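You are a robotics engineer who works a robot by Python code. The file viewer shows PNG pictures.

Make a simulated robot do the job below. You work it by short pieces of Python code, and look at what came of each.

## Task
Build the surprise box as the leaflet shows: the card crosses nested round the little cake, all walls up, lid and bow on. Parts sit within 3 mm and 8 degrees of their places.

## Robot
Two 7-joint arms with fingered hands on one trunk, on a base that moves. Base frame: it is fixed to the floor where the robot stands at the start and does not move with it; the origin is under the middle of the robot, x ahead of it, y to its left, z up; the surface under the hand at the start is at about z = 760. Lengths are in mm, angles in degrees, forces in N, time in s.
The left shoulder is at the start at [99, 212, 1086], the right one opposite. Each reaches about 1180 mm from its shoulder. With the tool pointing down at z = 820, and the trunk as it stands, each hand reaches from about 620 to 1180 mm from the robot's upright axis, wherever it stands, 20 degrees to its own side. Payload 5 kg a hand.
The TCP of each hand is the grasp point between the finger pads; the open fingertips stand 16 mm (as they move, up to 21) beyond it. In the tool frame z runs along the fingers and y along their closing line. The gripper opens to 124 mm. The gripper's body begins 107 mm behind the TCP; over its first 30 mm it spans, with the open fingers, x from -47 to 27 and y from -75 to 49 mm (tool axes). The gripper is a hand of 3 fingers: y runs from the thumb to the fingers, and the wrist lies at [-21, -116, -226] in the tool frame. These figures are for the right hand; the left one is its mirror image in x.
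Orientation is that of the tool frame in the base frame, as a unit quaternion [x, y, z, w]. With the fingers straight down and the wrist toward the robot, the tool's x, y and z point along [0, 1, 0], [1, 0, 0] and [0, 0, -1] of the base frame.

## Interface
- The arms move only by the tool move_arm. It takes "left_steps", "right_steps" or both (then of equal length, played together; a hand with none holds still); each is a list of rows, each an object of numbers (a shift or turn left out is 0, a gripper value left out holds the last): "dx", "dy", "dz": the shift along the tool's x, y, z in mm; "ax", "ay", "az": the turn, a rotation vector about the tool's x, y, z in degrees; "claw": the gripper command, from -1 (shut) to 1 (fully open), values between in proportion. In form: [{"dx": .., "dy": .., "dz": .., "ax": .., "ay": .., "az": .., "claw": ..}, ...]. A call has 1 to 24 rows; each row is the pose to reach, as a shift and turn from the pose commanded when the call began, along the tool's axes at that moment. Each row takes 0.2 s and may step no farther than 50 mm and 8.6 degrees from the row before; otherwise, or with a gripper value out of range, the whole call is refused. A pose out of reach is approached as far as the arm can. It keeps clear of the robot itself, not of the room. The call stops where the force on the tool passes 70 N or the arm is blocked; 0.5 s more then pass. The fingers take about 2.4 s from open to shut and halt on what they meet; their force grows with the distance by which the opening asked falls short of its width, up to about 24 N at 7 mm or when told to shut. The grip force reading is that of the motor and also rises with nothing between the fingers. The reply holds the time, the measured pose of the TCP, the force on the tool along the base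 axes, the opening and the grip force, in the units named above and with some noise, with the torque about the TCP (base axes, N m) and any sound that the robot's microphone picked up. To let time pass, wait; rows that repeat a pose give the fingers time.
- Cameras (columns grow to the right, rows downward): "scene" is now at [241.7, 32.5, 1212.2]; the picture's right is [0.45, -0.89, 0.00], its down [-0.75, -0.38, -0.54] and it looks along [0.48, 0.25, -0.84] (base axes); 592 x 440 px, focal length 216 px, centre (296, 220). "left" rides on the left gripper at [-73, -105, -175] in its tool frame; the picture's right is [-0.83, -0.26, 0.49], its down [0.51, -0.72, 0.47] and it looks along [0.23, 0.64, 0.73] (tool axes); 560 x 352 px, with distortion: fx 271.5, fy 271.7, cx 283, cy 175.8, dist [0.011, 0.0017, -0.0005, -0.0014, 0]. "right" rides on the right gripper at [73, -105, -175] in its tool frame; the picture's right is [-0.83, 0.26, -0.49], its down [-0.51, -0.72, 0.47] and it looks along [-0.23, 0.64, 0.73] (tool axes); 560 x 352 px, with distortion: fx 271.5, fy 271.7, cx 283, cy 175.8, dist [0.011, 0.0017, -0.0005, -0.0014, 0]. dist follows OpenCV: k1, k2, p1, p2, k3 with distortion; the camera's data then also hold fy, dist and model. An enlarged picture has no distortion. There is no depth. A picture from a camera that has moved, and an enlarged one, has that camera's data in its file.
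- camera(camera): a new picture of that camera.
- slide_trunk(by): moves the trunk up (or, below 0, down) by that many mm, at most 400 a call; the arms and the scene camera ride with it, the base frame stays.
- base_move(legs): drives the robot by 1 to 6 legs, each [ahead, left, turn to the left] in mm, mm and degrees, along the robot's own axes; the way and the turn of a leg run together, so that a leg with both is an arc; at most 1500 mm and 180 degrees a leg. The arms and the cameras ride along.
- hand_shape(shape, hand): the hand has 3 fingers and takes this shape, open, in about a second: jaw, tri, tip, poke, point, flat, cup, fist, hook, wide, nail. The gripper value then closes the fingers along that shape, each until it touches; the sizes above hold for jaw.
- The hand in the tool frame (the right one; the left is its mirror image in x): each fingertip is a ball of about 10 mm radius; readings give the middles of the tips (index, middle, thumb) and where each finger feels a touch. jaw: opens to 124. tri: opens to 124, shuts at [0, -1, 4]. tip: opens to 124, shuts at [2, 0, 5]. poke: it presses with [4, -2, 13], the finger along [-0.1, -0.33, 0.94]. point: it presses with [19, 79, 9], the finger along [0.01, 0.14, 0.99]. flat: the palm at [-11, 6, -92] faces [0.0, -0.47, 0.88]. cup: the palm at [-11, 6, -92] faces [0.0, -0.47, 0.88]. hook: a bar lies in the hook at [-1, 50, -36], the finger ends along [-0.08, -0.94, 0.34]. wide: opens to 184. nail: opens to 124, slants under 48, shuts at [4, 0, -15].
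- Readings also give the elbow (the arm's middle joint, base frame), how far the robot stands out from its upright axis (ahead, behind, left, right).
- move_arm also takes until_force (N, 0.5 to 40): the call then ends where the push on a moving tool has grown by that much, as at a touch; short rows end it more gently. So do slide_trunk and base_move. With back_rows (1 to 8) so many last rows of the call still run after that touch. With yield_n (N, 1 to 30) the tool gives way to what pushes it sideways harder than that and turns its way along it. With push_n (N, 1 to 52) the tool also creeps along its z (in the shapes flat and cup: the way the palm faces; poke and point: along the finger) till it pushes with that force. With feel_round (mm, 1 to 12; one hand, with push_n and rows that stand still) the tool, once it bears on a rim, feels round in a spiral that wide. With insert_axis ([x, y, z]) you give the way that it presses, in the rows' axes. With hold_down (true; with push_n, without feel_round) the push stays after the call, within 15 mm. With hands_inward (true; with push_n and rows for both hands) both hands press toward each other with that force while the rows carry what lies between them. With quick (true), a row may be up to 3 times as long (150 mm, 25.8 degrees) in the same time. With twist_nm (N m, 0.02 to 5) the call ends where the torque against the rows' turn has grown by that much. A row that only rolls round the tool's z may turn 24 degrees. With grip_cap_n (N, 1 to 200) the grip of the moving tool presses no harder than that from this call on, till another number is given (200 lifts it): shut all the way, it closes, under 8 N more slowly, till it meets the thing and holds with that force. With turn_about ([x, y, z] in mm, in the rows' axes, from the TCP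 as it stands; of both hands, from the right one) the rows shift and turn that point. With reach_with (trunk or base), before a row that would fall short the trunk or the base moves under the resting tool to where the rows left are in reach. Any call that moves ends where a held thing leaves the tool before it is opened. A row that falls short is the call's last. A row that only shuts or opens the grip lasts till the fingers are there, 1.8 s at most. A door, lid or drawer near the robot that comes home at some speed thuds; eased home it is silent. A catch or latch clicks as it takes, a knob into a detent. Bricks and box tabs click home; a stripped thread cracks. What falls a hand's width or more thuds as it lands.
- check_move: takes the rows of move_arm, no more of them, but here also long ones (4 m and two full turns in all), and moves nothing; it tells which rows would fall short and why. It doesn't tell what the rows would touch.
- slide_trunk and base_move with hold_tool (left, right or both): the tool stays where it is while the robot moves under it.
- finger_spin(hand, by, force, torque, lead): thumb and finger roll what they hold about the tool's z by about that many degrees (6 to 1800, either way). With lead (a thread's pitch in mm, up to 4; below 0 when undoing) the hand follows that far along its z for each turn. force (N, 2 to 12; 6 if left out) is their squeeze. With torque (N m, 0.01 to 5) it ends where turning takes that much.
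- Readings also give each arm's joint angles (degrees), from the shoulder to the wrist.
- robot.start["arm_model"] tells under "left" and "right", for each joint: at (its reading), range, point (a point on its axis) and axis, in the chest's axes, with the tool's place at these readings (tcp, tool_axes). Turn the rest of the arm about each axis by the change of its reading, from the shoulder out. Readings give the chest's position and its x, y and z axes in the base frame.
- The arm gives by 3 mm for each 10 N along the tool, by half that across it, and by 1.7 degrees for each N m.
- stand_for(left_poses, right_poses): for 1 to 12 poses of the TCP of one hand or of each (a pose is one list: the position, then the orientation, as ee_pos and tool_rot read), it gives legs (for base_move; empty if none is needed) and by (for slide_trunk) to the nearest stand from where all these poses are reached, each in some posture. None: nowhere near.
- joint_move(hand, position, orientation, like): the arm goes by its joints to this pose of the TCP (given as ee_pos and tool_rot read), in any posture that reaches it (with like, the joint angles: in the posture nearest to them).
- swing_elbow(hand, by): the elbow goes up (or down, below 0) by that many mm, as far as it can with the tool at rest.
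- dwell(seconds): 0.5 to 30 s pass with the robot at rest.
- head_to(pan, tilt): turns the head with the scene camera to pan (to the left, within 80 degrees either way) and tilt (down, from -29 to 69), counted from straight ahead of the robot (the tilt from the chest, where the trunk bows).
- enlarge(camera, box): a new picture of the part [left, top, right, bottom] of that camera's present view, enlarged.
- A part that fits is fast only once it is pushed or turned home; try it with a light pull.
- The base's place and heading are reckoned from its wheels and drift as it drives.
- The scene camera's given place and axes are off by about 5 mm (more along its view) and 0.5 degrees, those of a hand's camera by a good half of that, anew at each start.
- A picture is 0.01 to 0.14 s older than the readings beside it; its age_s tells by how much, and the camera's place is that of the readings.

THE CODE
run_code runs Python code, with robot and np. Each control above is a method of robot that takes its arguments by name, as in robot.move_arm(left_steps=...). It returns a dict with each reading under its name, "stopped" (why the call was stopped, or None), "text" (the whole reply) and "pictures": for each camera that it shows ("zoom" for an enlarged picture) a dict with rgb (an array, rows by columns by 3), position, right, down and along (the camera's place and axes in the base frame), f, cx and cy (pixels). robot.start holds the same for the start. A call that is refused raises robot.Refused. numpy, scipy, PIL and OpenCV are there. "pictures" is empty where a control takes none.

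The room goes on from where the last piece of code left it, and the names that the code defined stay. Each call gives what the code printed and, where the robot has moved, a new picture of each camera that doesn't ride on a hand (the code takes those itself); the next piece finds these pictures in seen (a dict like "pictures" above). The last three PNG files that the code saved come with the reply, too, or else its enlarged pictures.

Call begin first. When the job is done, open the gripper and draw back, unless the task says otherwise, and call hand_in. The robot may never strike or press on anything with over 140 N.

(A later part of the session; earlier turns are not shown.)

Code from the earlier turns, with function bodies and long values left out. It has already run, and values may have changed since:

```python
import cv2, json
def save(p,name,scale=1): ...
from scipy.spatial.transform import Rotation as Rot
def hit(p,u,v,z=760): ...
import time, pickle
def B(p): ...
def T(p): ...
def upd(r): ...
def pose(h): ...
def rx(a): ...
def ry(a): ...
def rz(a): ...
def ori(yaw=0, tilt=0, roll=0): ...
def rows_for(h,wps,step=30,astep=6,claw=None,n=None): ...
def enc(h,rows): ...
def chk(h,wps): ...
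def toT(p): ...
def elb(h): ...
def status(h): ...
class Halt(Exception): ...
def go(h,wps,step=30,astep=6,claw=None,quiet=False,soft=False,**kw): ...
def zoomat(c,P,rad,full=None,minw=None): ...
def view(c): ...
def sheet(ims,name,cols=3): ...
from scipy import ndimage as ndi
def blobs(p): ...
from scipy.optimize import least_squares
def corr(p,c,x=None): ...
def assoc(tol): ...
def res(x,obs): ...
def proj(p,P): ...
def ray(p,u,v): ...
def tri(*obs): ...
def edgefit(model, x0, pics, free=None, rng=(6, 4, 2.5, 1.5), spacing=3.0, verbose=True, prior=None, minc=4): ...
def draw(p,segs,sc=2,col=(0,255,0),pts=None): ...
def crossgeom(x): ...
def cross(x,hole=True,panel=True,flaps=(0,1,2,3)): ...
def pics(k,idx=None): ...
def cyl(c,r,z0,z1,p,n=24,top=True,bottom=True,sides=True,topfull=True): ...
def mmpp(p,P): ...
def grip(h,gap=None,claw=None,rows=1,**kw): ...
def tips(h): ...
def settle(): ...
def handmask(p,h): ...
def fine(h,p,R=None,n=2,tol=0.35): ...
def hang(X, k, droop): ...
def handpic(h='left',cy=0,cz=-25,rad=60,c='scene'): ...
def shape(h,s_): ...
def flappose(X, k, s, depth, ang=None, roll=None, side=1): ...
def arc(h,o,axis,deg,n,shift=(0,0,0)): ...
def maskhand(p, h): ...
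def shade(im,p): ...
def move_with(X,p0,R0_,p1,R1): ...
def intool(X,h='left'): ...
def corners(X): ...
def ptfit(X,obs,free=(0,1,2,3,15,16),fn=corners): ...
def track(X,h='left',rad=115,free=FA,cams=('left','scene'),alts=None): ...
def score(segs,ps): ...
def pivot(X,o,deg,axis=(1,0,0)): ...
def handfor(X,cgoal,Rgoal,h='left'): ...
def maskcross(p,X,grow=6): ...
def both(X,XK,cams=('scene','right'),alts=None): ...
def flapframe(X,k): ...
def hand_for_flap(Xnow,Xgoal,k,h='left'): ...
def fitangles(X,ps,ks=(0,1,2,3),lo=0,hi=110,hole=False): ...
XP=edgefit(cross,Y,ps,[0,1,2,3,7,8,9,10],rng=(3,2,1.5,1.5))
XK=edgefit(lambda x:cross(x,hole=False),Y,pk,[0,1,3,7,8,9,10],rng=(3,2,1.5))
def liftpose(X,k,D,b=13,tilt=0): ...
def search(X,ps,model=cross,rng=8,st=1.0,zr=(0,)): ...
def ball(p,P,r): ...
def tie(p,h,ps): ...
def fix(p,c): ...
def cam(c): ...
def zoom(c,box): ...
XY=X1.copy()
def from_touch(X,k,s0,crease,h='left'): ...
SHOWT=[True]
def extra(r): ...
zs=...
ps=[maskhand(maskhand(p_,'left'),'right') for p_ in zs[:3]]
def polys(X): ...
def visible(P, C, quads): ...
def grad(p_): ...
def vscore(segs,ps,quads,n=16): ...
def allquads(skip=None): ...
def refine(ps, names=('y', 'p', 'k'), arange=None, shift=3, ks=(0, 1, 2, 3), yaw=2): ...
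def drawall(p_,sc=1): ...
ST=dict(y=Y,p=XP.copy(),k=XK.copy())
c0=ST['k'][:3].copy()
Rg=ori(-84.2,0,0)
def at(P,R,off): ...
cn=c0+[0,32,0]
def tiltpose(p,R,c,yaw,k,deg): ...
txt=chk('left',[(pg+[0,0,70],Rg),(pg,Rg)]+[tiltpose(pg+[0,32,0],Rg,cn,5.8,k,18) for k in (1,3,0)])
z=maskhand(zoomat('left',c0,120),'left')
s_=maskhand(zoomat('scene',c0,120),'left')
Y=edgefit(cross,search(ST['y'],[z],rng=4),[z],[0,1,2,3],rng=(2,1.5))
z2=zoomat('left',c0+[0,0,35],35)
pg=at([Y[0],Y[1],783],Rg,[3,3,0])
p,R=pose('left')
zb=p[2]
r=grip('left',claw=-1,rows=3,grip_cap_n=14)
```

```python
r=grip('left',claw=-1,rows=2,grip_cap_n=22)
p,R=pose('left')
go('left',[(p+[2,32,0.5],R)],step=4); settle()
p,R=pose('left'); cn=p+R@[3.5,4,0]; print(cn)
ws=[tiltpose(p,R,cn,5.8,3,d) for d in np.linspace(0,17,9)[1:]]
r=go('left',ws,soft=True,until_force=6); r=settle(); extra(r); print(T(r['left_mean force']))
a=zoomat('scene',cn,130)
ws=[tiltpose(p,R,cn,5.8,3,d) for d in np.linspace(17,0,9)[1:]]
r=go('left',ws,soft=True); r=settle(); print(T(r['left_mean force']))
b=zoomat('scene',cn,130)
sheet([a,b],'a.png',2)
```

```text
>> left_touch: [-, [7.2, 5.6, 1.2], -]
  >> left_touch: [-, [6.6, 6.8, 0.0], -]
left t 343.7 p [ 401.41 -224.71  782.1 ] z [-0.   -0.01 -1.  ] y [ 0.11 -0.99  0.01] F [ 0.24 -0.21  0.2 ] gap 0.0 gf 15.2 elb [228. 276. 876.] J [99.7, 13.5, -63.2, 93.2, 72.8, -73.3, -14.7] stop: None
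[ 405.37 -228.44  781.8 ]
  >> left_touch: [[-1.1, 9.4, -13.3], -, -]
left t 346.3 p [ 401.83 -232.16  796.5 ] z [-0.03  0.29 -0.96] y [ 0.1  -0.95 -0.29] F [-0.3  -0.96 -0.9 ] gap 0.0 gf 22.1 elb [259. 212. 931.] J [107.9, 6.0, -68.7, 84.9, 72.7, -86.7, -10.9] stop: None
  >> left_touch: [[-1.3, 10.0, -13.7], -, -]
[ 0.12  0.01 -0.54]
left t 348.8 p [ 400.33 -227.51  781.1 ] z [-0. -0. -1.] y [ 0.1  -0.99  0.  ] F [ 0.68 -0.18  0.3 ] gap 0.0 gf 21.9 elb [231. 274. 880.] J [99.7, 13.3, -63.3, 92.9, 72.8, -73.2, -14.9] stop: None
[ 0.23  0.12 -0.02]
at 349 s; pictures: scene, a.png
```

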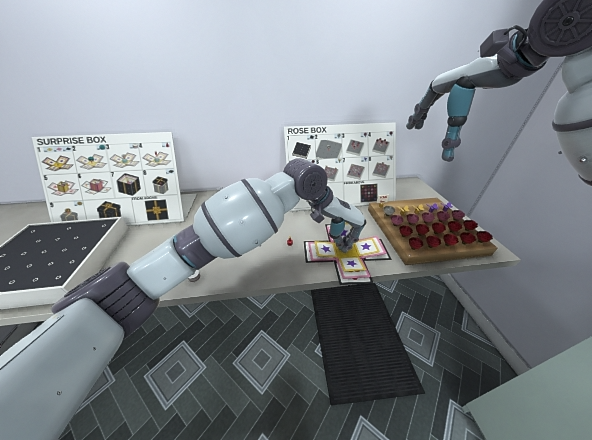

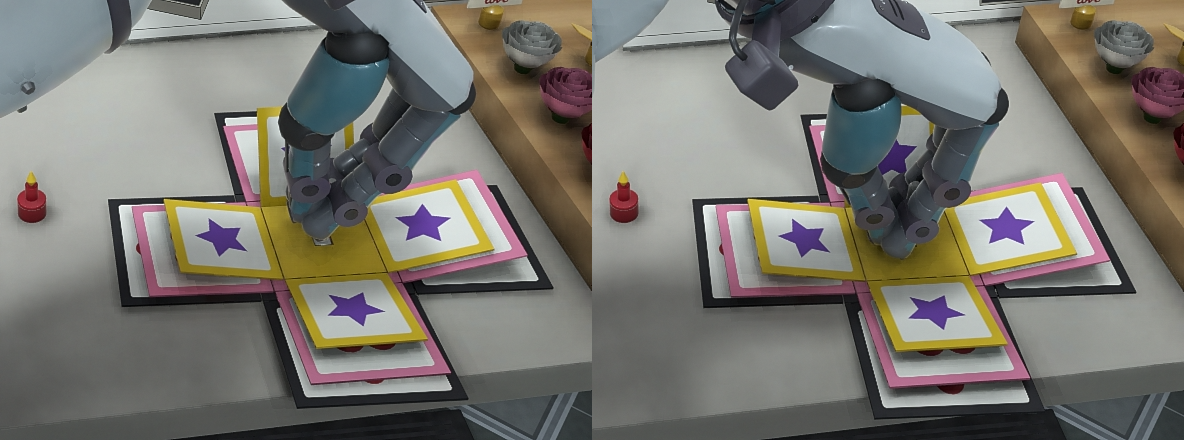

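```python
p,R=pose('left')
go('left',[(p+[0,0,3],R)],soft=True)
rows=[dict(claw=g/62-1) for g in (5,10,15,20,25,30,30)]
r=upd(robot.move_arm(left_steps=rows)); extra(r); print(r['left_fingertips'])
go('left',[(p+[0,0,60],R)],step=8,soft=True); 
go('left',[(p+[-10,20,90],R)],soft=True); settle()
def shots(c=None,rad=135,cams=('left','scene','right')):
    c=ST['k'][:3]+[0,0,15] if c is None else c
    ps=[zoomat(k,c,rad) for k in cams]; return [maskhand(maskhand(p_,'left'),'right') for p_ in ps if p_ is not None]
def coarse(ps,du=(-20,20),dv=(-20,20),da=(-15,15)):
    segs=np.concatenate([cross(X,hole=False) for X in ST.values()]); P=np.concatenate([np.linspace(s0[0],s0[1],6)[1:-1] for s0 in segs]); qs=allquads()
    V=[visible(P,p_['position'],qs) for p_ in ps]; c0=ST['k'][:3].copy(); best=None
    G=[cv2.GaussianBlur(grad(p_).astype(np.float32),(0,0),1.5) for p_ in ps]
    for a in np.arange(da[0],da[1]+.1,1.5):
        Pr=(P-c0)@rz(a).T+c0
        for u in np.arange(du[0],du[1]+.1,1.5):
            for v in np.arange(dv[0],dv[1]+.1,1.5):
                sc=sum(ndi.map_coordinates(g,proj(p_,Pr[w]+[u,v,0])[:,::-1].T,order=0).sum() for g,p_,w in zip(G,ps,V))
                if best is None or sc>best[0]: best=(sc,u,v,a)
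    for X in ST.values(): X[0]+=best[1]; X[1]+=best[2]; X[3]+=best[3]
    print('coarse',best[1:])
ps=shots([405,-235,775]); coarse(ps,(-10,20),(10,40),(-18,3)); refine(ps)
sheet([drawall(p_) for p_ in ps],'a.png',3)
```

```text
left t 349.8 p [ 402.31 -226.17  785.1 ] z [-0. -0. -1.] y [ 0.1  -0.99  0.  ] F [ 0.68 -0.18 -0.4 ] gap 0.0 gf 21.8 elb [228. 275. 881.] J [99.8, 13.3, -63.2, 92.9, 73.0, -73.5, -14.8] stop: None
  >> left_touch: [[-0.5, 31.7, -1.7], [7.0, 33.4, 0.9], -]
[[-9.0, 27.0, 5.6], [15.3, 26.9, 4.5], [1.0, -25.7, 2.9]]
left t 354.2 p [ 399.09 -227.09  839.3 ] z [-0. -0. -1.] y [ 0.1  -0.99  0.  ] F [-0.05 -0.63 -0.1 ] gap 29.3 gf 0.1 elb [240. 268. 904.] J [103.1, 12.5, -61.0, 93.7, 75.0, -77.0, -12.5] stop: None
left t 355.1 p [ 389.67 -208.1   871.2 ] z [-0. -0. -1.] y [ 0.1  -0.99  0.  ] F [-0.15  0.17 -0.7 ] gap 29.4 gf 0.1 elb [242. 286. 919.] J [104.9, 14.5, -59.7, 96.8, 77.2, -78.8, -10.7] stop: None
coarse (np.float64(3.5), np.float64(10.0), np.float64(-15.0))
y [ 405.55 -252.55  765.     -8.5 ] [53.  11.  12.5 14. ]
p [ 404.99 -252.6   763.5    -7.33] [ 6.53  8.39  8.3  11.78]
k [ 405.3  -252.52  761.9    -9.19] [ 2.69  5.   11.62  0.5 ]
at 356 s; pictures: scene, a.png
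```

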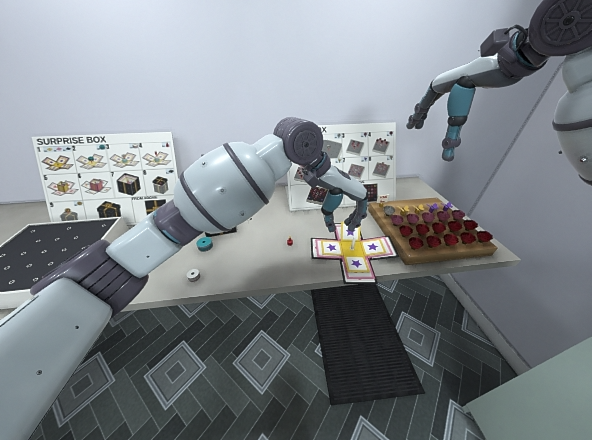

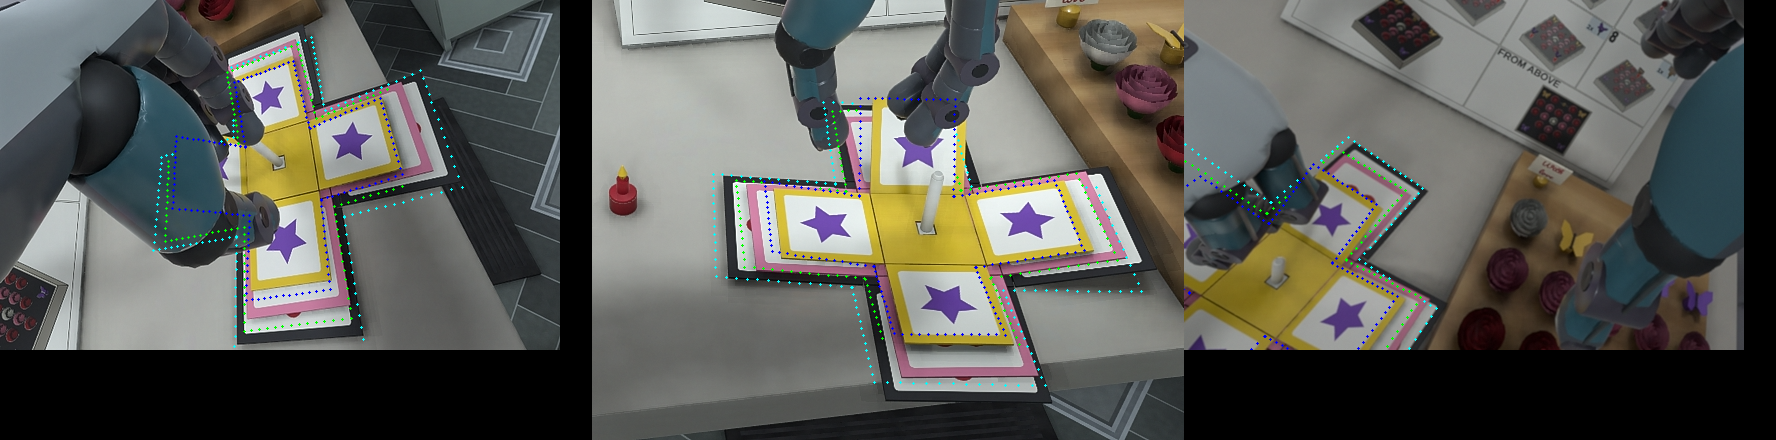

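```python
for n_,an,dy in (('y',[57,15,14,13.5],1.5),('p',[4.5,6.4,9.3,14.3],1.8),('k',[5.2,1,9.6,0.5],0)):
    ST[n_][:2]=[404,-259]; ST[n_][3]=-6+dy; ST[n_][7:11]=an
coarse(ps,(-8,8),(-8,8),(-6,6)); refine(ps,shift=1.5)
shape('left','tip'); r=grip('left',26,rows=2); print(r['left_fingertips'])
sheet([drawall(p_) for p_ in ps],'a.png',3)
```

```text
coarse (np.float64(1.0), np.float64(-0.5), np.float64(-3.0))
y [ 405.6 -258.9  765.    -8.7] [53.5 11.  11.  12.5]
p [ 405.  -259.5  763.5   -7.2] [ 3.   6.4  7.3 11.8]
k [ 405.  -259.5  761.9   -9. ] [1.2 4.  6.6 1. ]
[[-1.8, 21.4, 4.8], [12.5, -4.6, -57.8], [-0.7, -21.2, 2.8]]
at 359 s; pictures: scene, a.png
```

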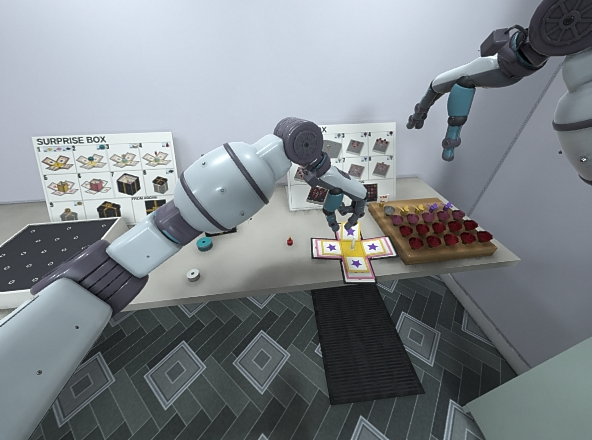

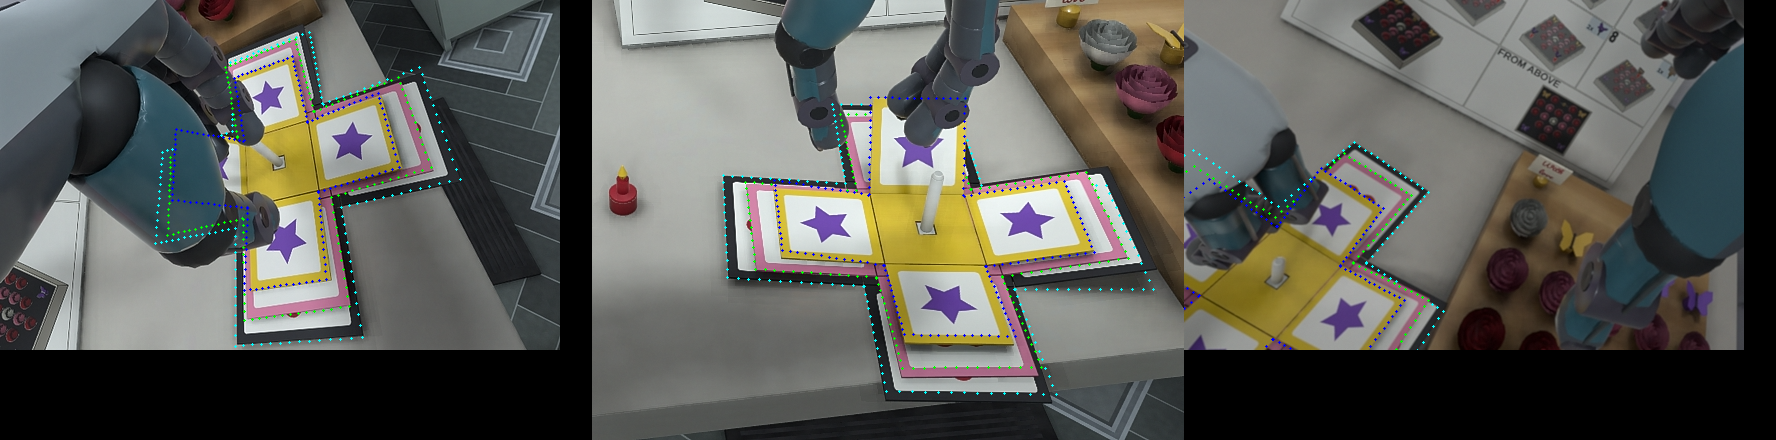

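```python
def classify(p_):
    hsv=cv2.cvtColor(cv2.GaussianBlur(p_['rgb'],(0,0),0.6),cv2.COLOR_RGB2HSV).astype(int); H,Sa,V=hsv[...,0],hsv[...,1],hsv[...,2]
    lab=np.zeros(H.shape,np.int8); vt=np.percentile(V,75)
    lab[(V<0.47*vt)&(Sa<110)]=3
    lab[(H>=21)&(H<=32)&(Sa>120)&(V>45)]=1
    lab[(H>=155)&(H<=173)&(Sa>60)&(Sa<175)&(V>50)]=2
    return lab
class Fit:
    def __init__(s,ps,step=2,c=None):
        O=[];D=[];L=[]; s.ps=ps; c=ST['k'][:3]+[0,0,30] if c is None else c
        for p_ in ps:
            lab=classify(p_); H,W=lab.shape; yy,xx=np.mgrid[0:H:step,0:W:step]; m=p_.get('mask',np.ones((H,W),bool))[yy,xx]
            xx=xx[m]; yy=yy[m]
            d=p_['along']+((xx+.5-p_['cx'])/p_['f'])[:,None]*p_['right']+((yy+.5-p_['cy'])/p_['f'])[:,None]*p_['down']; d/=np.linalg.norm(d,axis=1)[:,None]
            k=np.linalg.norm(np.cross(c-p_['position'],d),axis=1)<155
            O.append(np.repeat(p_['position'][None],k.sum(),0)); D.append(d[k]); L.append(lab[yy[k],xx[k]])
        s.O=np.concatenate(O).astype(np.float32); s.D=np.concatenate(D).astype(np.float32); s.L=np.concatenate(L)
    def quad(s,X,i,col):
        Q=polys(X)[i].astype(np.float32)
        if i==0: e1=Q[1]-Q[0]; e2=Q[3]-Q[0]
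        else: e1=Q[1]-Q[0]; e2=Q[3]-Q[0]
        n=np.cross(e1,e2); n/=np.linalg.norm(n); l1=np.linalg.norm(e1); l2=np.linalg.norm(e2)
        if i>0:
            o,d,t=crossgeom(X)[2][i-1]; n=np.cross(d,t).astype(np.float32)
        den=s.D@n; den=np.where(np.abs(den)<1e-5,1e-5,den); tt=(Q[0]@n-s.O@n)/den
        u1=e1/l1; u2=e2/l2
        a0=s.O@u1-Q[0]@u1; b0=s.O@u2-Q[0]@u2; da=s.D@u1; db=s.D@u2
        a=a0+tt*da; b=b0+tt*db; ins=(a>0)&(a<l1)&(b>0)&(b<l2)
        lab=np.full(len(a),col,np.int8)
        if i>0:
            lab[(den<0)&(a>6)&(a<l1-6)&(b>6)&(b<l2-6)]=0
            t2=tt-1.5/den; a2=a0+t2*da; b2=b0+t2*db; in2=(a2>0)&(a2<l1)&(b2>0)&(b2<l2)&~ins
            tt=np.where(in2,t2,tt); ins=ins|in2
        else: lab[(np.abs(a-l1/2)<5.9)&(np.abs(b-l2/2)<5.9)]=0
        return np.where(ins,tt,1e9),lab
    def rest(s,skip):
        Z=np.full(len(s.L),1e9,np.float32); Lb=np.zeros(len(s.L),np.int8)
        for n_,X in ST.items():
            for i in range(5):
                if skip(n_,i): continue
                t,l=s.quad(X,i,COL[n_]); m=t<Z; Z[m]=t[m]; Lb[m]=l[m]
        return Z,Lb
    def sc(s,Z,Lb,items):
        Z=Z.copy(); Lb=Lb.copy()
        for X,i,col in items:
            t,l=s.quad(X,i,col); m=t<Z; Z[m]=t[m]; Lb[m]=l[m]
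        return int((Lb==s.L).sum())
    def angle(s,n_,k,lo,hi,st=1.0):
        Z,Lb=s.rest(lambda m,i:(m,i)==(n_,k+1)); A=np.arange(lo,hi+1e-6,st); out=[]
        for a in A:
            Y=ST[n_].copy(); Y[7+k]=a; out.append(s.sc(Z,Lb,[(Y,k+1,COL[n_])]))
        ST[n_][7+k]=A[int(np.argmax(out))]
    def shift(s,names,steps=(2,1,0.5)):
        Z,Lb=s.rest(lambda m,i:m in names)
        def f(d):
            it=[]
            for n_ in names:
                Y=ST[n_].copy(); Y[[0,1,3]]+=d; it+=[(Y,i,COL[n_]) for i in range(5)]
            return s.sc(Z,Lb,it)
        d=np.zeros(3); b=f(d)
        for st in steps:
            imp=True
            while imp:
                imp=False
                for j in range(3):
                    for sg in (1,-1):
                        e=d.copy(); e[j]+=sg*st*(0.7 if j==2 else 1); v=f(e)
                        if v>b: b=v; d=e; imp=True; break
        for n_ in names: ST[n_][[0,1,3]]+=d
COL=dict(y=1,p=2,k=3)
def show():
    for n_,X in ST.items(): print(n_,X[[0,1,3]].round(1),X[7:11].round(1))
def fitstack(ps,wide=None,steps=(3,1.5,0.7),each=True):
    F=Fit(ps,3); F.shift('ypk',steps)
    for (n_,k),(lo,hi) in (wide or {}).items(): F.angle(n_,k,lo,hi,1.5)
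    F=Fit(ps,2); F.shift('ypk',(0.6,))
    for n_ in 'ypk':
        for k in range(4): a=ST[n_][7+k]; F.angle(n_,k,max(-1,a-2.25),a+2.25,0.75)
    if each:
        for n_ in 'ypk': F.shift(n_,(0.6,0.3))
    show()
t0=time.time()
ps=shots()
ST['y'][7:11]=[57,15,14,13.5]; ST['p'][7:11]=[4.5,6.4,9.3,14.3]; ST['k'][7:11]=[5.2,1,9.6,8]
fitstack(ps,wide={(n_,k):(0,22) for n_ in 'kp' for k in range(4)}); print(time.time()-t0)
sheet([drawall(ps[1],2),np.array([[128]*3,[255,255,0],[255,100,200],[0,0,0]],np.uint8)[classify(ps[0])]],'a.png',2)
```

```text
y [ 405.6 -258.9   -8.7] [56.2 12.8 11.8 14.2]
p [ 405.  -259.5   -6.8] [ 2.2  6.8  2.2 13.5]
k [ 404.7 -259.8   -9. ] [ 1.5  3.8  1.5 14.2]
6.043675184249878
at 359 s; pictures: none, as the robot has not moved
```

View /workdir/runs/start0/a.png

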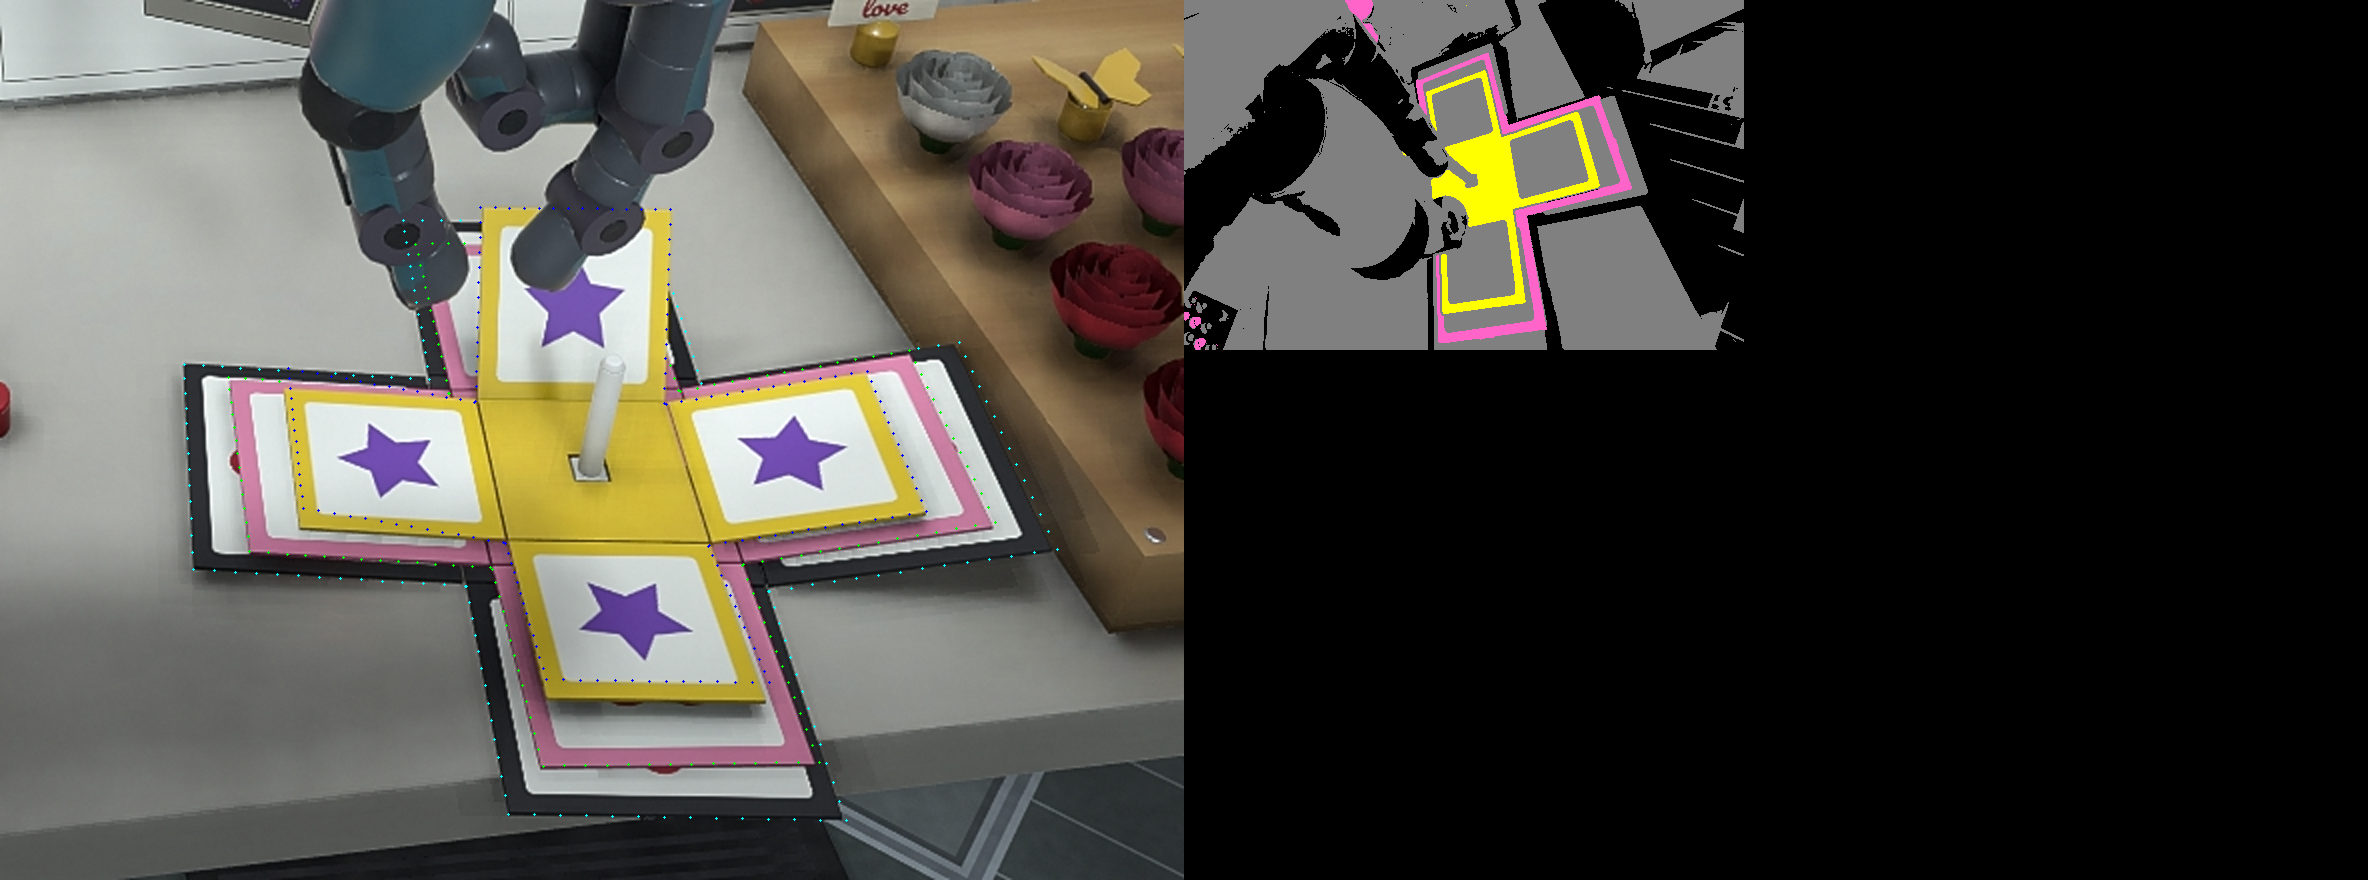

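```python
fitstack(ps,wide={('y',k):(0,20) for k in (1,2,3)})
a=zoomat('scene',ST['k'][:3]+[0,0,48],20); b=zoomat('right',ST['k'][:3]+[0,0,48],20); c=zoomat('left',ST['k'][:3]+[0,0,48],20); POSTP=[a,b,c]
shape('left','jaw')
Rg=ori(-90,0,0)
go('left',[([420,-100,900],Rg),([460,183,880],Rg),([478,183,830],Rg)],claw=66/62-1); settle()
def cylmodel(x,p_):
    return np.array(cyl(x[:2],x[2],x[3],x[4],p_)+(cyl(x[:2],x[5],x[3],x[4],p_,n=12,bottom=False,sides=False) if len(x)>5 else []))
def cylfit(x,ps,free,rng=(3,2,1,0.7),iters=1):
    # per-camera models: fit jointly by shifting the segment lists apart
    x=np.array(x,float); free=list(free); x0=x.copy()
    ims=[cv2.GaussianBlur(p_['rgb'].astype(np.float32),(0,0),1.0) for p_ in ps]
    def P_(x,p_):
        s0=cylmodel(x,p_); out=[];D=[]
        for a_,b_ in s0:
            for t in (0.25,0.75): out.append(a_*(1-t)+b_*t); D.append((b_-a_)/np.linalg.norm(b_-a_))
        return np.array(out),np.array(D)
    for rg in rng:
        M=[]
        for p_,im in zip(ps,ims):
            P,D=P_(x,p_); uv=proj(p_,P); t2=proj(p_,P+D*.3)-uv; t2/=np.linalg.norm(t2,axis=1)[:,None]; nn=np.stack([-t2[:,1],t2[:,0]],1); sc=mmpp(p_,P[0])
            k=np.linspace(-1,1,41); X=uv[:,None]+(k*rg/sc)[None,:,None]*nn[:,None]
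            sm=lambda X: cv2.remap(im,X[...,0].astype(np.float32),X[...,1].astype(np.float32),cv2.INTER_LINEAR)
            g=np.linalg.norm(sm(X+nn[:,None])-sm(X-nn[:,None]),axis=2); j=(g*np.exp(-.5*k**2)).argmax(1); H,W=im.shape[:2]
            ok=(j>0)&(j<40)&(g[np.arange(len(j)),j]>5)&(uv[:,0]>2)&(uv[:,0]<W-3)&(uv[:,1]>2)&(uv[:,1]<H-3)
            if 'mask' in p_: ok&=p_['mask'][np.clip(uv[:,1].astype(int),0,H-1),np.clip(uv[:,0].astype(int),0,W-1)]
            M.append((ok,X[np.arange(len(j)),j],nn,sc))
        def rs(y):
            xx=x.copy(); xx[free]=y
            return np.concatenate([((proj(p_,P_(xx,p_)[0])-tg)*nn).sum(1)[ok]*sc for p_,(ok,tg,nn,sc) in zip(ps,M)]+[(y-x0[free])*0.03])
        sol=least_squares(rs,x[free],loss='cauchy',f_scale=max(rg/5,0.2)); x[free]=sol.x
    print('cyl',x,'n',len(sol.fun),'med',np.median(np.abs(sol.fun)).round(2)); return x
pt=[maskhand(zoomat(k,[481,185,772],38),'left') for k in ('left','scene')]
TE=cylfit([481,185,22,760.4,779.5,4.5],pt,range(6))
sheet([draw(p_,cylmodel(TE,p_),sc=1) for p_ in pt]+[draw(p_,None,sc=1) for p_ in POSTP],'a.png',3)
```

```text
y [ 405.6 -259.2   -8.5] [56.2  6.   6.  14.2]
p [ 405.  -259.5   -6.8] [ 2.2  7.5  2.2 13.5]
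k [ 404.7 -259.8   -9. ] [ 1.5  3.   1.5 14.2]
left t 363.7 p [477.62 184.66 830.6 ] z [-0.    0.01 -1.  ] y [ 0.   -1.   -0.01] F [-0.72  0.09 -0.4 ] gap 65.9 gf 0.0 elb [135. 504. 913.] J [97.5, 43.1, -46.9, 88.7, 97.2, -88.0, -51.2] stop: None
cyl [478.71 185.18  22.91 763.58 780.14   3.91] n 150 med 0.16
at 364 s; pictures: scene, a.png
```

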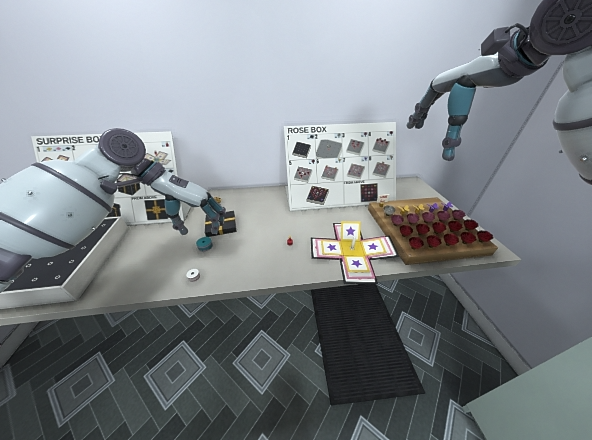

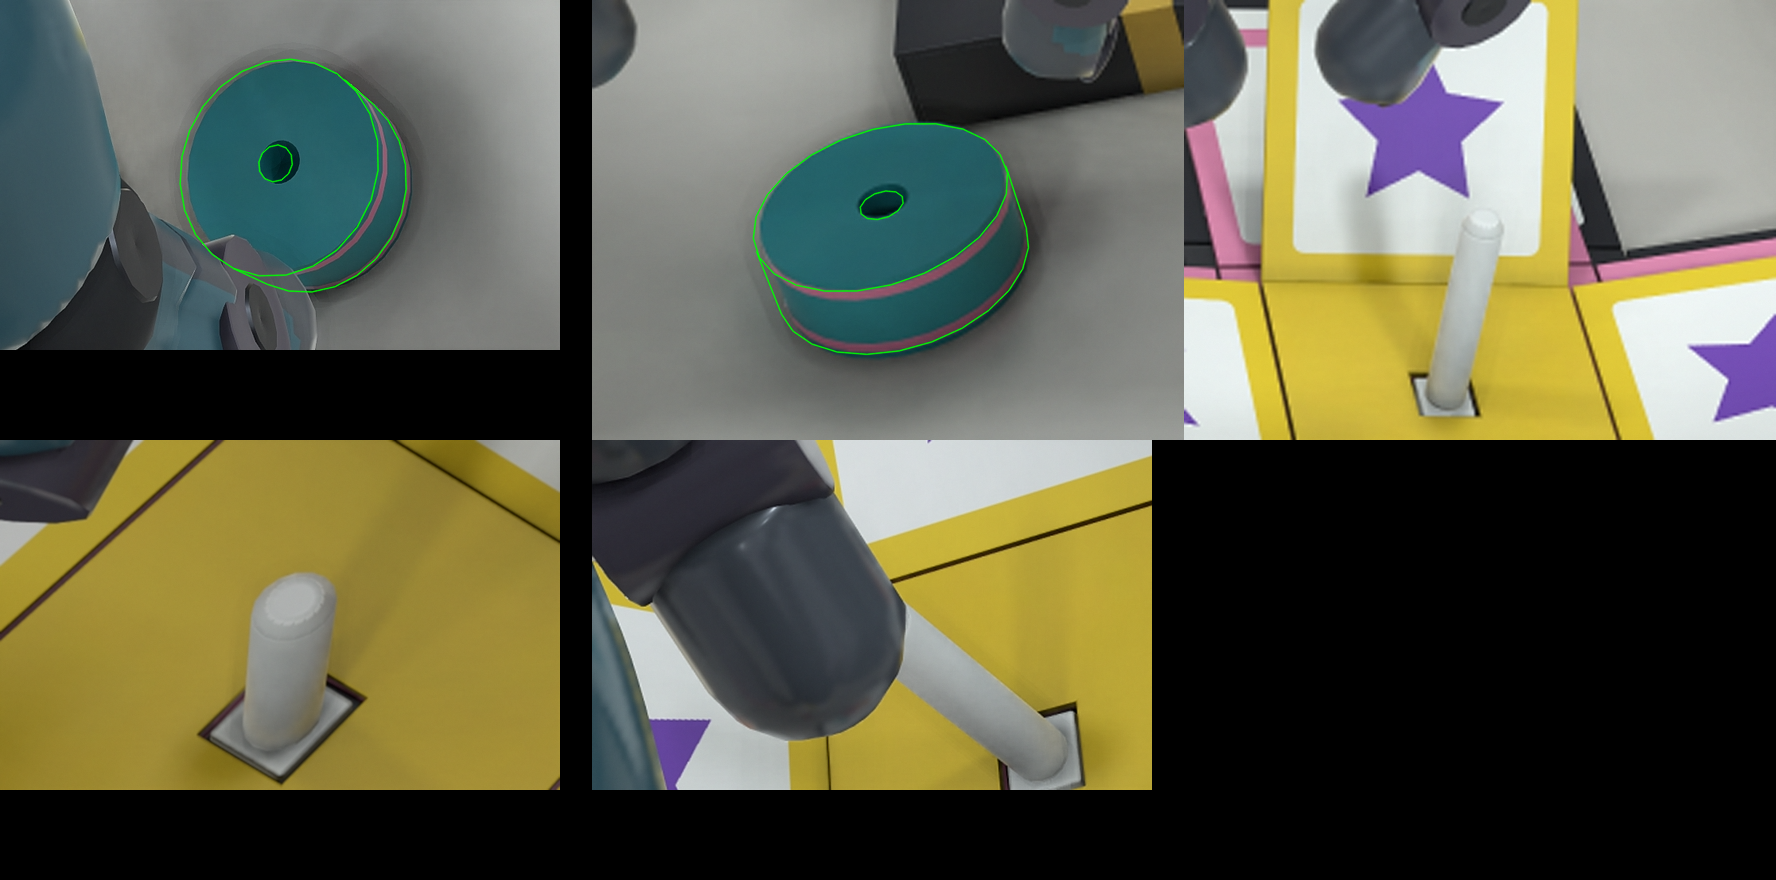

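```python
tc,e=tri((pt[0],280,162),(pt[1],883-592,201)); print('teal',tc,e)
PT,e=tri((POSTP[0],1484-1184,218),(POSTP[1],294,602-440)); print('post',PT,e, tri((POSTP[0],1445-1184,394),(POSTP[1],282,728-440)))
TE=cylfit([tc[0],tc[1],22,760.4,tc[2],4.7],pt,range(6),rng=(1,0.7))
Rg=ori(-90,0,0); pg=at([tc[0],tc[1],779.5],Rg,[1.5,0,0])
go('left',[(pg+[0,0,10],Rg)],step=12); fine('left',pg+[0,0,6],Rg,n=1)
r=go('left',[(pg+[0,0,-6],Rg)],step=1.0,until_force=1.5); zb=pose('left')[0][2]
fine('left',[pg[0],pg[1],zb+1.5],Rg,n=2)
r=grip('left',claw=-1,rows=3,grip_cap_n=10); status('left'); print(r['left_fingertips'],T(r['left_mean force']))
p,R=pose('left'); go('left',[(p+[0,0,40],R)],step=8); r=upd(robot.dwell(seconds=2)); extra(r); print(T(r['left_mean force']))
pt=[maskhand(zoomat(k,pose('left')[0],45),'left') for k in ('left','scene')]
sheet([draw(p_,None,sc=1) for p_ in pt],'a.png',2)
```

```text
teal [478.12 185.11 780.65] [0.84, 0.84]
post [ 406.36 -259.64  810.77] [0.0, 0.0] (array([ 405.72, -260.06,  765.57]), [0.6, 0.6])
cyl [477.85 185.25  22.21 761.68 779.96   4.67] n 144 med 0.1
left t 365.4 p [476.93 184.3  790.3 ] z [-0.   -0.01 -1.  ] y [ 0.01 -1.    0.01] F [0.06 0.41 0.7 ] gap 65.9 gf 0.2 elb [122. 506. 899.] J [94.1, 43.2, -47.0, 88.4, 96.0, -85.6, -53.6] stop: None
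left t 366.9 p [477.   185.25 784.2 ] z [-0.  0. -1.] y [-0.01 -1.   -0.  ] F [ 0.11 -0.26 -0.9 ] gap 65.9 gf 0.2 elb [120. 500. 896.] J [94.0, 43.1, -47.2, 88.4, 95.7, -85.7, -54.1] stop: None
  >> stopped in row 11 (left hand): the force on the tool changed by as much as was asked; the commanded pose now lies on the row's line, as far along as the tool got
left t 369.6 p [476.21 185.69 776.4 ] z [ 0.  0. -1.] y [-0.01 -1.   -0.  ] F [0.17 0.91 0.5 ] gap 66.3 gf 0.1 elb [121. 505. 893.] J [93.2, 43.3, -47.1, 88.6, 95.2, -84.9, -54.7] stop: stopped in row 11 (left hand): the force on the tool changed by as much as was asked; the commanded pose now lies on the row's line, as far along as the tool got
left t 372.2 p [476.84 186.4  779.2 ] z [ 0. -0. -1.] y [ 0. -1.  0.] F [-0.22 -0.01  0.3 ] gap 66.3 gf 0.0 elb [120. 508. 891.] J [93.2, 43.4, -46.9, 88.6, 95.4, -85.0, -54.3] stop: None
  >> left_touch: [[-3.9, 19.9, 4.7], [12.7, 18.0, 4.9], [-0.1, -21.5, 4.0]]
left t 374.3 p [476.8  186.31 779.2 ] z [ 0. -0. -1.] y [ 0. -1.  0.] F [-1.27 -0.44  0.2 ] gap 34.0 gf 7.4 elb [120. 508. 891.] J [93.2, 43.4, -46.9, 88.6, 95.4, -85.0, -54.3] stop: None
[[-8.2, 26.4, 5.1], [15.9, 25.6, 4.7], [0.3, -30.1, 3.8]] [ 0.24 -0.08  0.  ]
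  >> left_touch: [[-4.0, 18.9, 5.3], [12.1, 18.0, 5.2], [0.1, -22.3, 3.6]]
left t 375.7 p [477.26 186.11 817.9 ] z [ 0. -0. -1.] y [ 0. -1.  0.] F [0.96 0.46 1.3 ] gap 33.8 gf 10.0 elb [128. 503. 908.] J [95.7, 43.3, -45.8, 89.2, 96.4, -87.5, -52.0] stop: None
  >> left_touch: [[-4.1, 18.6, 4.7], [13.6, 18.0, 5.0], [0.2, -22.3, 3.7]]
[ 0.   -0.07  0.06]
at 378 s; pictures: scene, a.png
```

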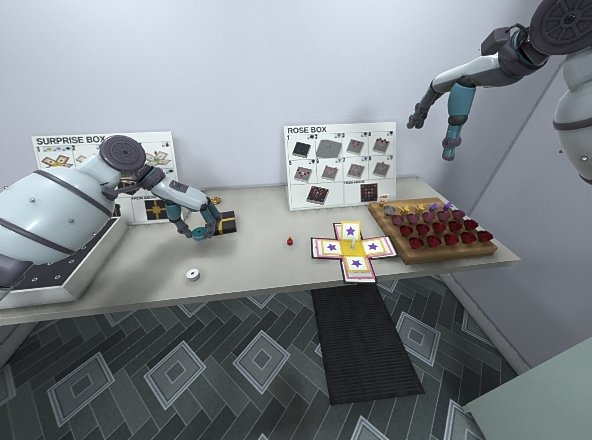

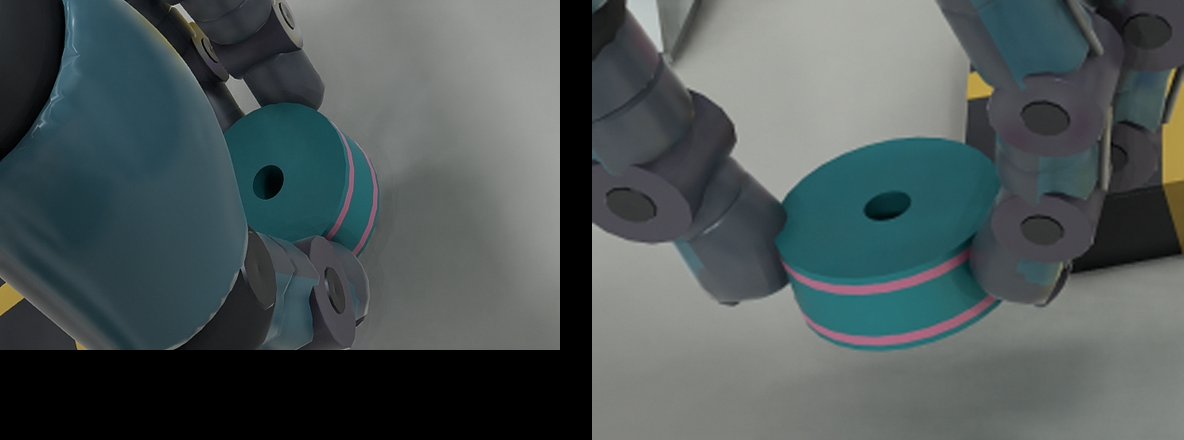

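```python
def cylmodel(x,p_):
    # x: top centre (3), r, height, hole r, tilt about u, tilt about v
    Rr=rx(x[6])@ry(x[7]); c=np.array(x[:3]); q=dict(position=Rr.T@(p_['position']-c))
    s0=cyl(np.zeros(2),x[3],-x[4],0,q)+(cyl(np.zeros(2),x[5],-x[4],0,q,n=12,bottom=False,sides=False) if x[5]>0 else [])
    return np.array(s0)@Rr.T+c
tc,e=tri((pt[0],268,182),(pt[1],887-592,205)); print(tc,e)
TE=cylfit([*tc,22.1,19,4.7,0,0],pt,[0,1,2,4,6,7],rng=(1,0.8,0.6))
p,R=pose('left'); off=R.T@(TE[:3]-p); axl=R.T@(rx(TE[6])@ry(TE[7]))[:,2]; print(off,axl)
def level(R,axl):
    a=R@axl; v=np.cross(a,[0,0,1.]); return Rot.from_rotvec(v).as_matrix()@R
Rg=level(ori(-99,0,0),axl)
go('left',[(p+[0,0,60],R),(at([PT[0],PT[1],865],Rg,off),Rg)]); go('left',[(at([PT[0],PT[1],PT[2]+19+6],Rg,off),Rg)],step=10); settle()
def meas_cyl(T0,off,axl,rad=45,cams=('left','scene','right')):
    p,R=pose('left'); a=R@axl; x=np.array(T0,float); x[:3]=p+R@off; x[6]=np.degrees(-a[1]); x[7]=np.degrees(a[0])
    ps=[maskhand(z_,'left') for z_ in [zoomat(k,x[:3]-[0,0,15],rad) for k in cams] if z_ is not None]
    return x,ps
x,pt=meas_cyl(TE,off,axl); print(x)
sheet([draw(p_,cylmodel(x,p_),sc=1,pts=[PT]) for p_ in pt],'a.png',3)
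```

```text
[480.11 187.55 820.57] [0.34, 0.34]
cyl [480.27 187.55 820.6   22.1   18.13   4.7    0.05  -0.71] n 91 med 0.07
[ 2.98 -1.33 -3.2 ] [-0.01  0.   -1.  ]
  >> left_touch: [[-4.8, 18.9, 5.6], [13.4, 18.8, 4.0], [0.1, -22.5, 2.8]]
left t 381.8 p [ 401.58 -262.69  861.8 ] z [-0.01 -0.   -1.  ] y [-0.16 -0.99  0.  ] F [-0.17 -0.15 -0.1 ] gap 34.8 gf 10.3 elb [255. 217. 922.] J [106.3, 6.2, -59.9, 84.3, 83.9, -81.5, -28.9] stop: None
  >> left_touch: [[-4.4, 18.8, 4.8], [13.4, 18.0, 3.2], [-0.3, -22.0, 2.4]]
left t 382.9 p [ 405.44 -258.46  832.5 ] z [-0.01 -0.   -1.  ] y [-0.16 -0.99  0.  ] F [ 0.38 -0.38  0.  ] gap 34.8 gf 9.8 elb [249. 220. 906.] J [104.2, 6.7, -60.5, 84.0, 82.8, -80.3, -30.6] stop: None
[ 408.35 -257.51  835.66   22.1    18.13    4.7     0.02   -0.03]
at 383 s; pictures: scene, a.png
```

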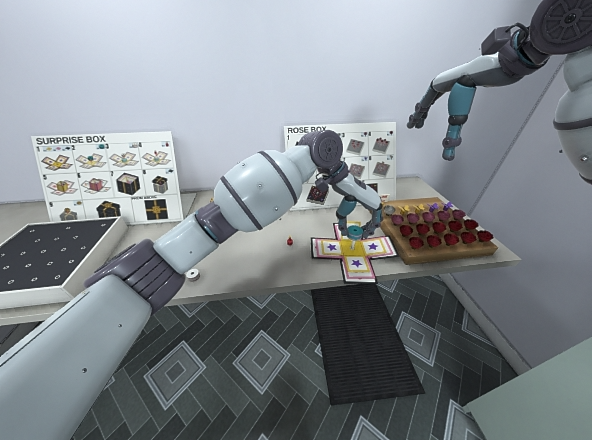

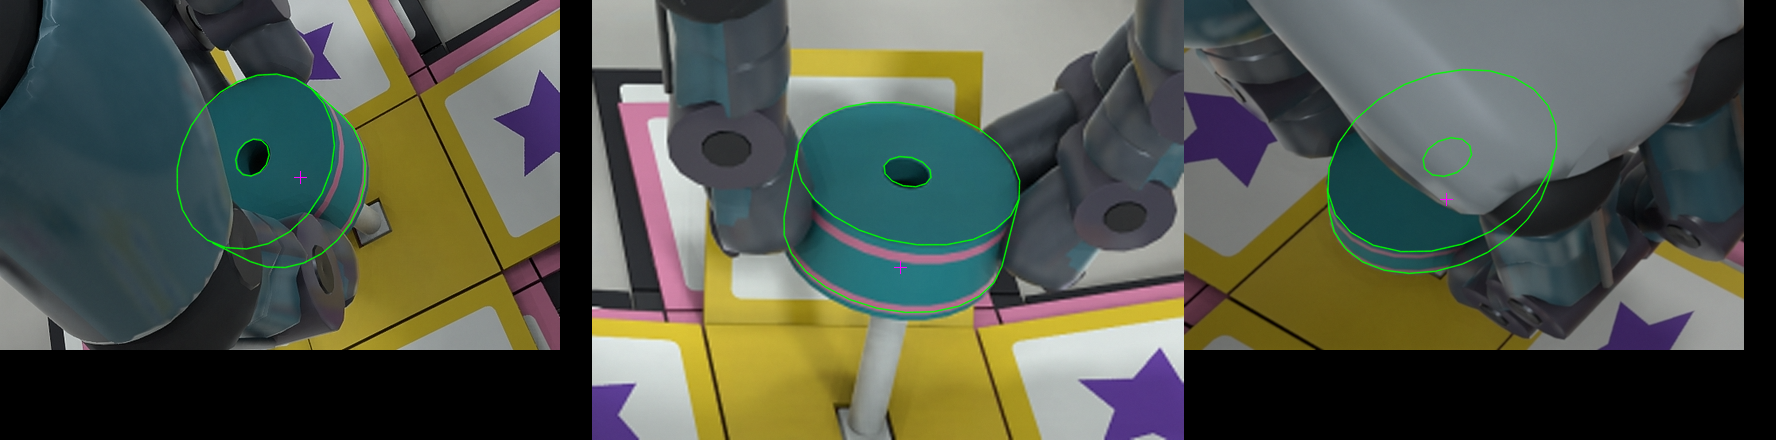

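```python
print(hit(pt[0],370,221,765.3))
TE[4]=20
def align(off,goal,R,n=4,tol=0.5):
    for i in range(n):
        p,R_=pose('left'); e=np.array(goal)-(p+R_@off)
        if np.linalg.norm(e[:2])<tol and abs(e[2])<1.5: break
        go('left',[(p+e*(1 if i==0 else 0.8),R)],quiet=True); settle()
    p,R_=pose('left'); print('aligned',p+R_@off-np.array(goal))
SHOWT[0]=False
gl=np.array([406.0,-259.6,PT[2]+20+3])
align(off,gl,Rg)
p,R=pose('left')
r=go('left',[(p+[0,0,-14],Rg)],step=1.0,until_force=2.0); r=settle(); print(T(r['left_mean force']))
x,pt=meas_cyl(TE,off,axl); print(x)
sheet([draw(p_,cylmodel(x,p_),sc=1) for p_ in pt],'a.png',3)
```

```text
[ 405.54 -260.17  765.3 ]
aligned [-0.12 -0.67 -0.91]
left t 390.4 p [ 402.4  -260.76  817.8 ] z [-0.02  0.   -1.  ] y [-0.15 -0.99  0.  ] F [ 0.81 -0.13  0.  ] gap 34.8 gf 10.2 elb [247. 220. 899.] J [103.1, 6.6, -60.9, 83.8, 82.0, -79.6, -30.4] stop: None
[-0.4  -0.27 -0.01]
[ 405.47 -259.95  820.74   22.1    20.      4.7     0.12    0.3 ]
at 391 s; pictures: scene, a.png
```

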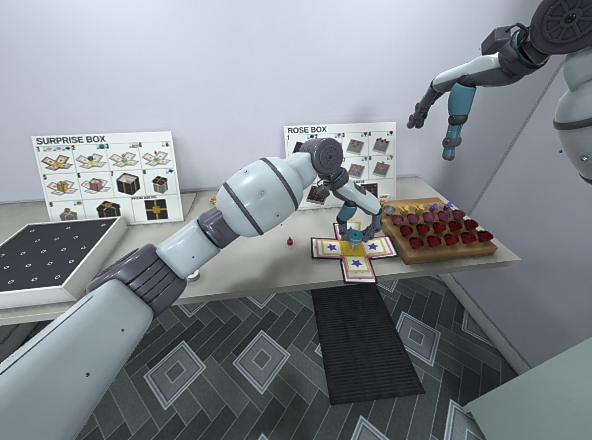

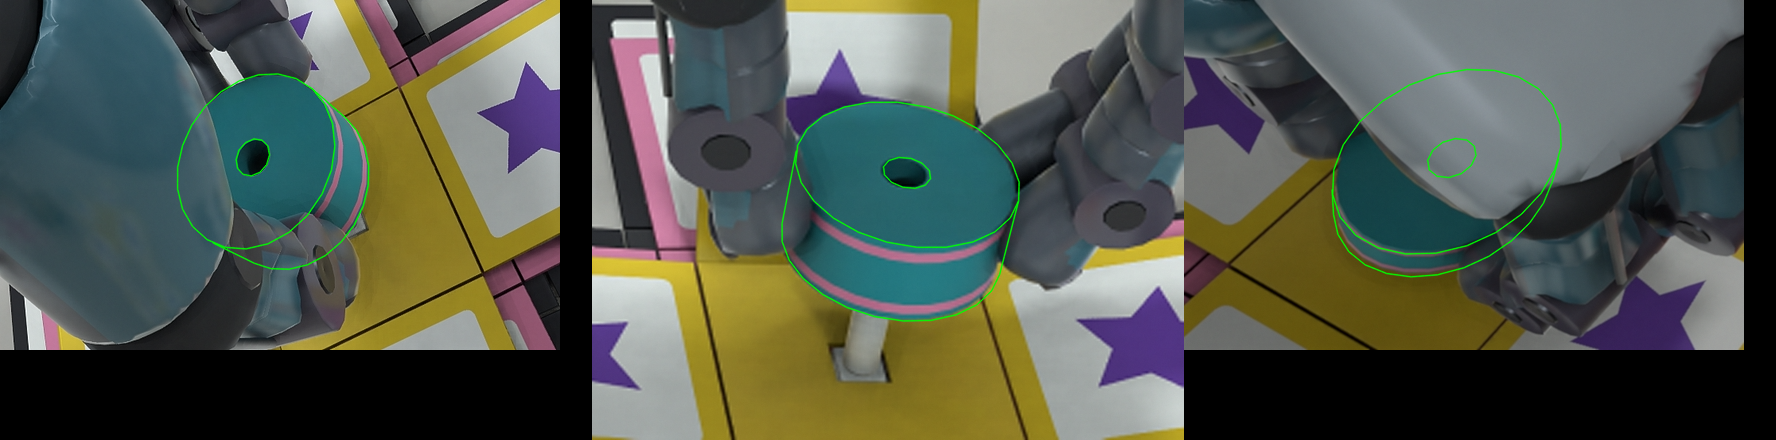

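```python
SHOWT[0]=True
p,R=pose('left')
r=go('left',[(p+[0,0,-28],Rg)],step=2.5,until_force=2.5)
if not r['stopped']:
    r=go('left',[(p+[0,0,-40],Rg)],step=1.0,until_force=2.0)
r=settle(); print(T(r['left_mean force']))
x,pt=meas_cyl(TE,off,axl,rad=60); print(x)
sheet([draw(p_,cylmodel(x,p_),sc=1) for p_ in pt[:2]]+[drawall(zoomat('scene',ST['k'][:3],130))],'a.png',3)
```

```text
>> left_touch: [[-3.9, 18.5, 4.3], [13.2, 18.0, 4.2], [0.6, -21.6, 4.1]]
left t 393.6 p [ 401.09 -260.53  788.3 ] z [-0.01 -0.01 -1.  ] y [-0.16 -0.99  0.01] F [-0.51 -0.44  0.6 ] gap 35.2 gf 10.3 elb [241. 222. 886.] J [101.5, 7.3, -62.3, 83.8, 81.5, -77.4, -32.3] stop: None
  >> left_touch: [[-4.4, 19.3, 3.5], [13.5, 17.5, 4.0], [1.1, -21.6, 3.2]] | stopped in row 9 (left hand): the force on the tool changed by as much as was asked; the commanded pose now lies on the row's line, as far along as the tool got
left t 396.0 p [ 403.23 -260.35  781.7 ] z [-0.01 -0.   -1.  ] y [-0.16 -0.99  0.  ] F [ 0.22  0.01 -0.2 ] gap 35.3 gf 9.9 elb [237. 223. 883.] J [101.3, 7.1, -62.6, 83.4, 81.1, -77.4, -32.5] stop: stopped in row 9 (left hand): the force on the tool changed by as much as was asked; the commanded pose now lies on the row's line, as far along as the tool got
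[ 0.17 -0.4   0.14]
[ 406.5  -259.54  784.86   22.1    20.      4.7    -0.12   -0.11]
at 397 s; pictures: scene, a.png
```

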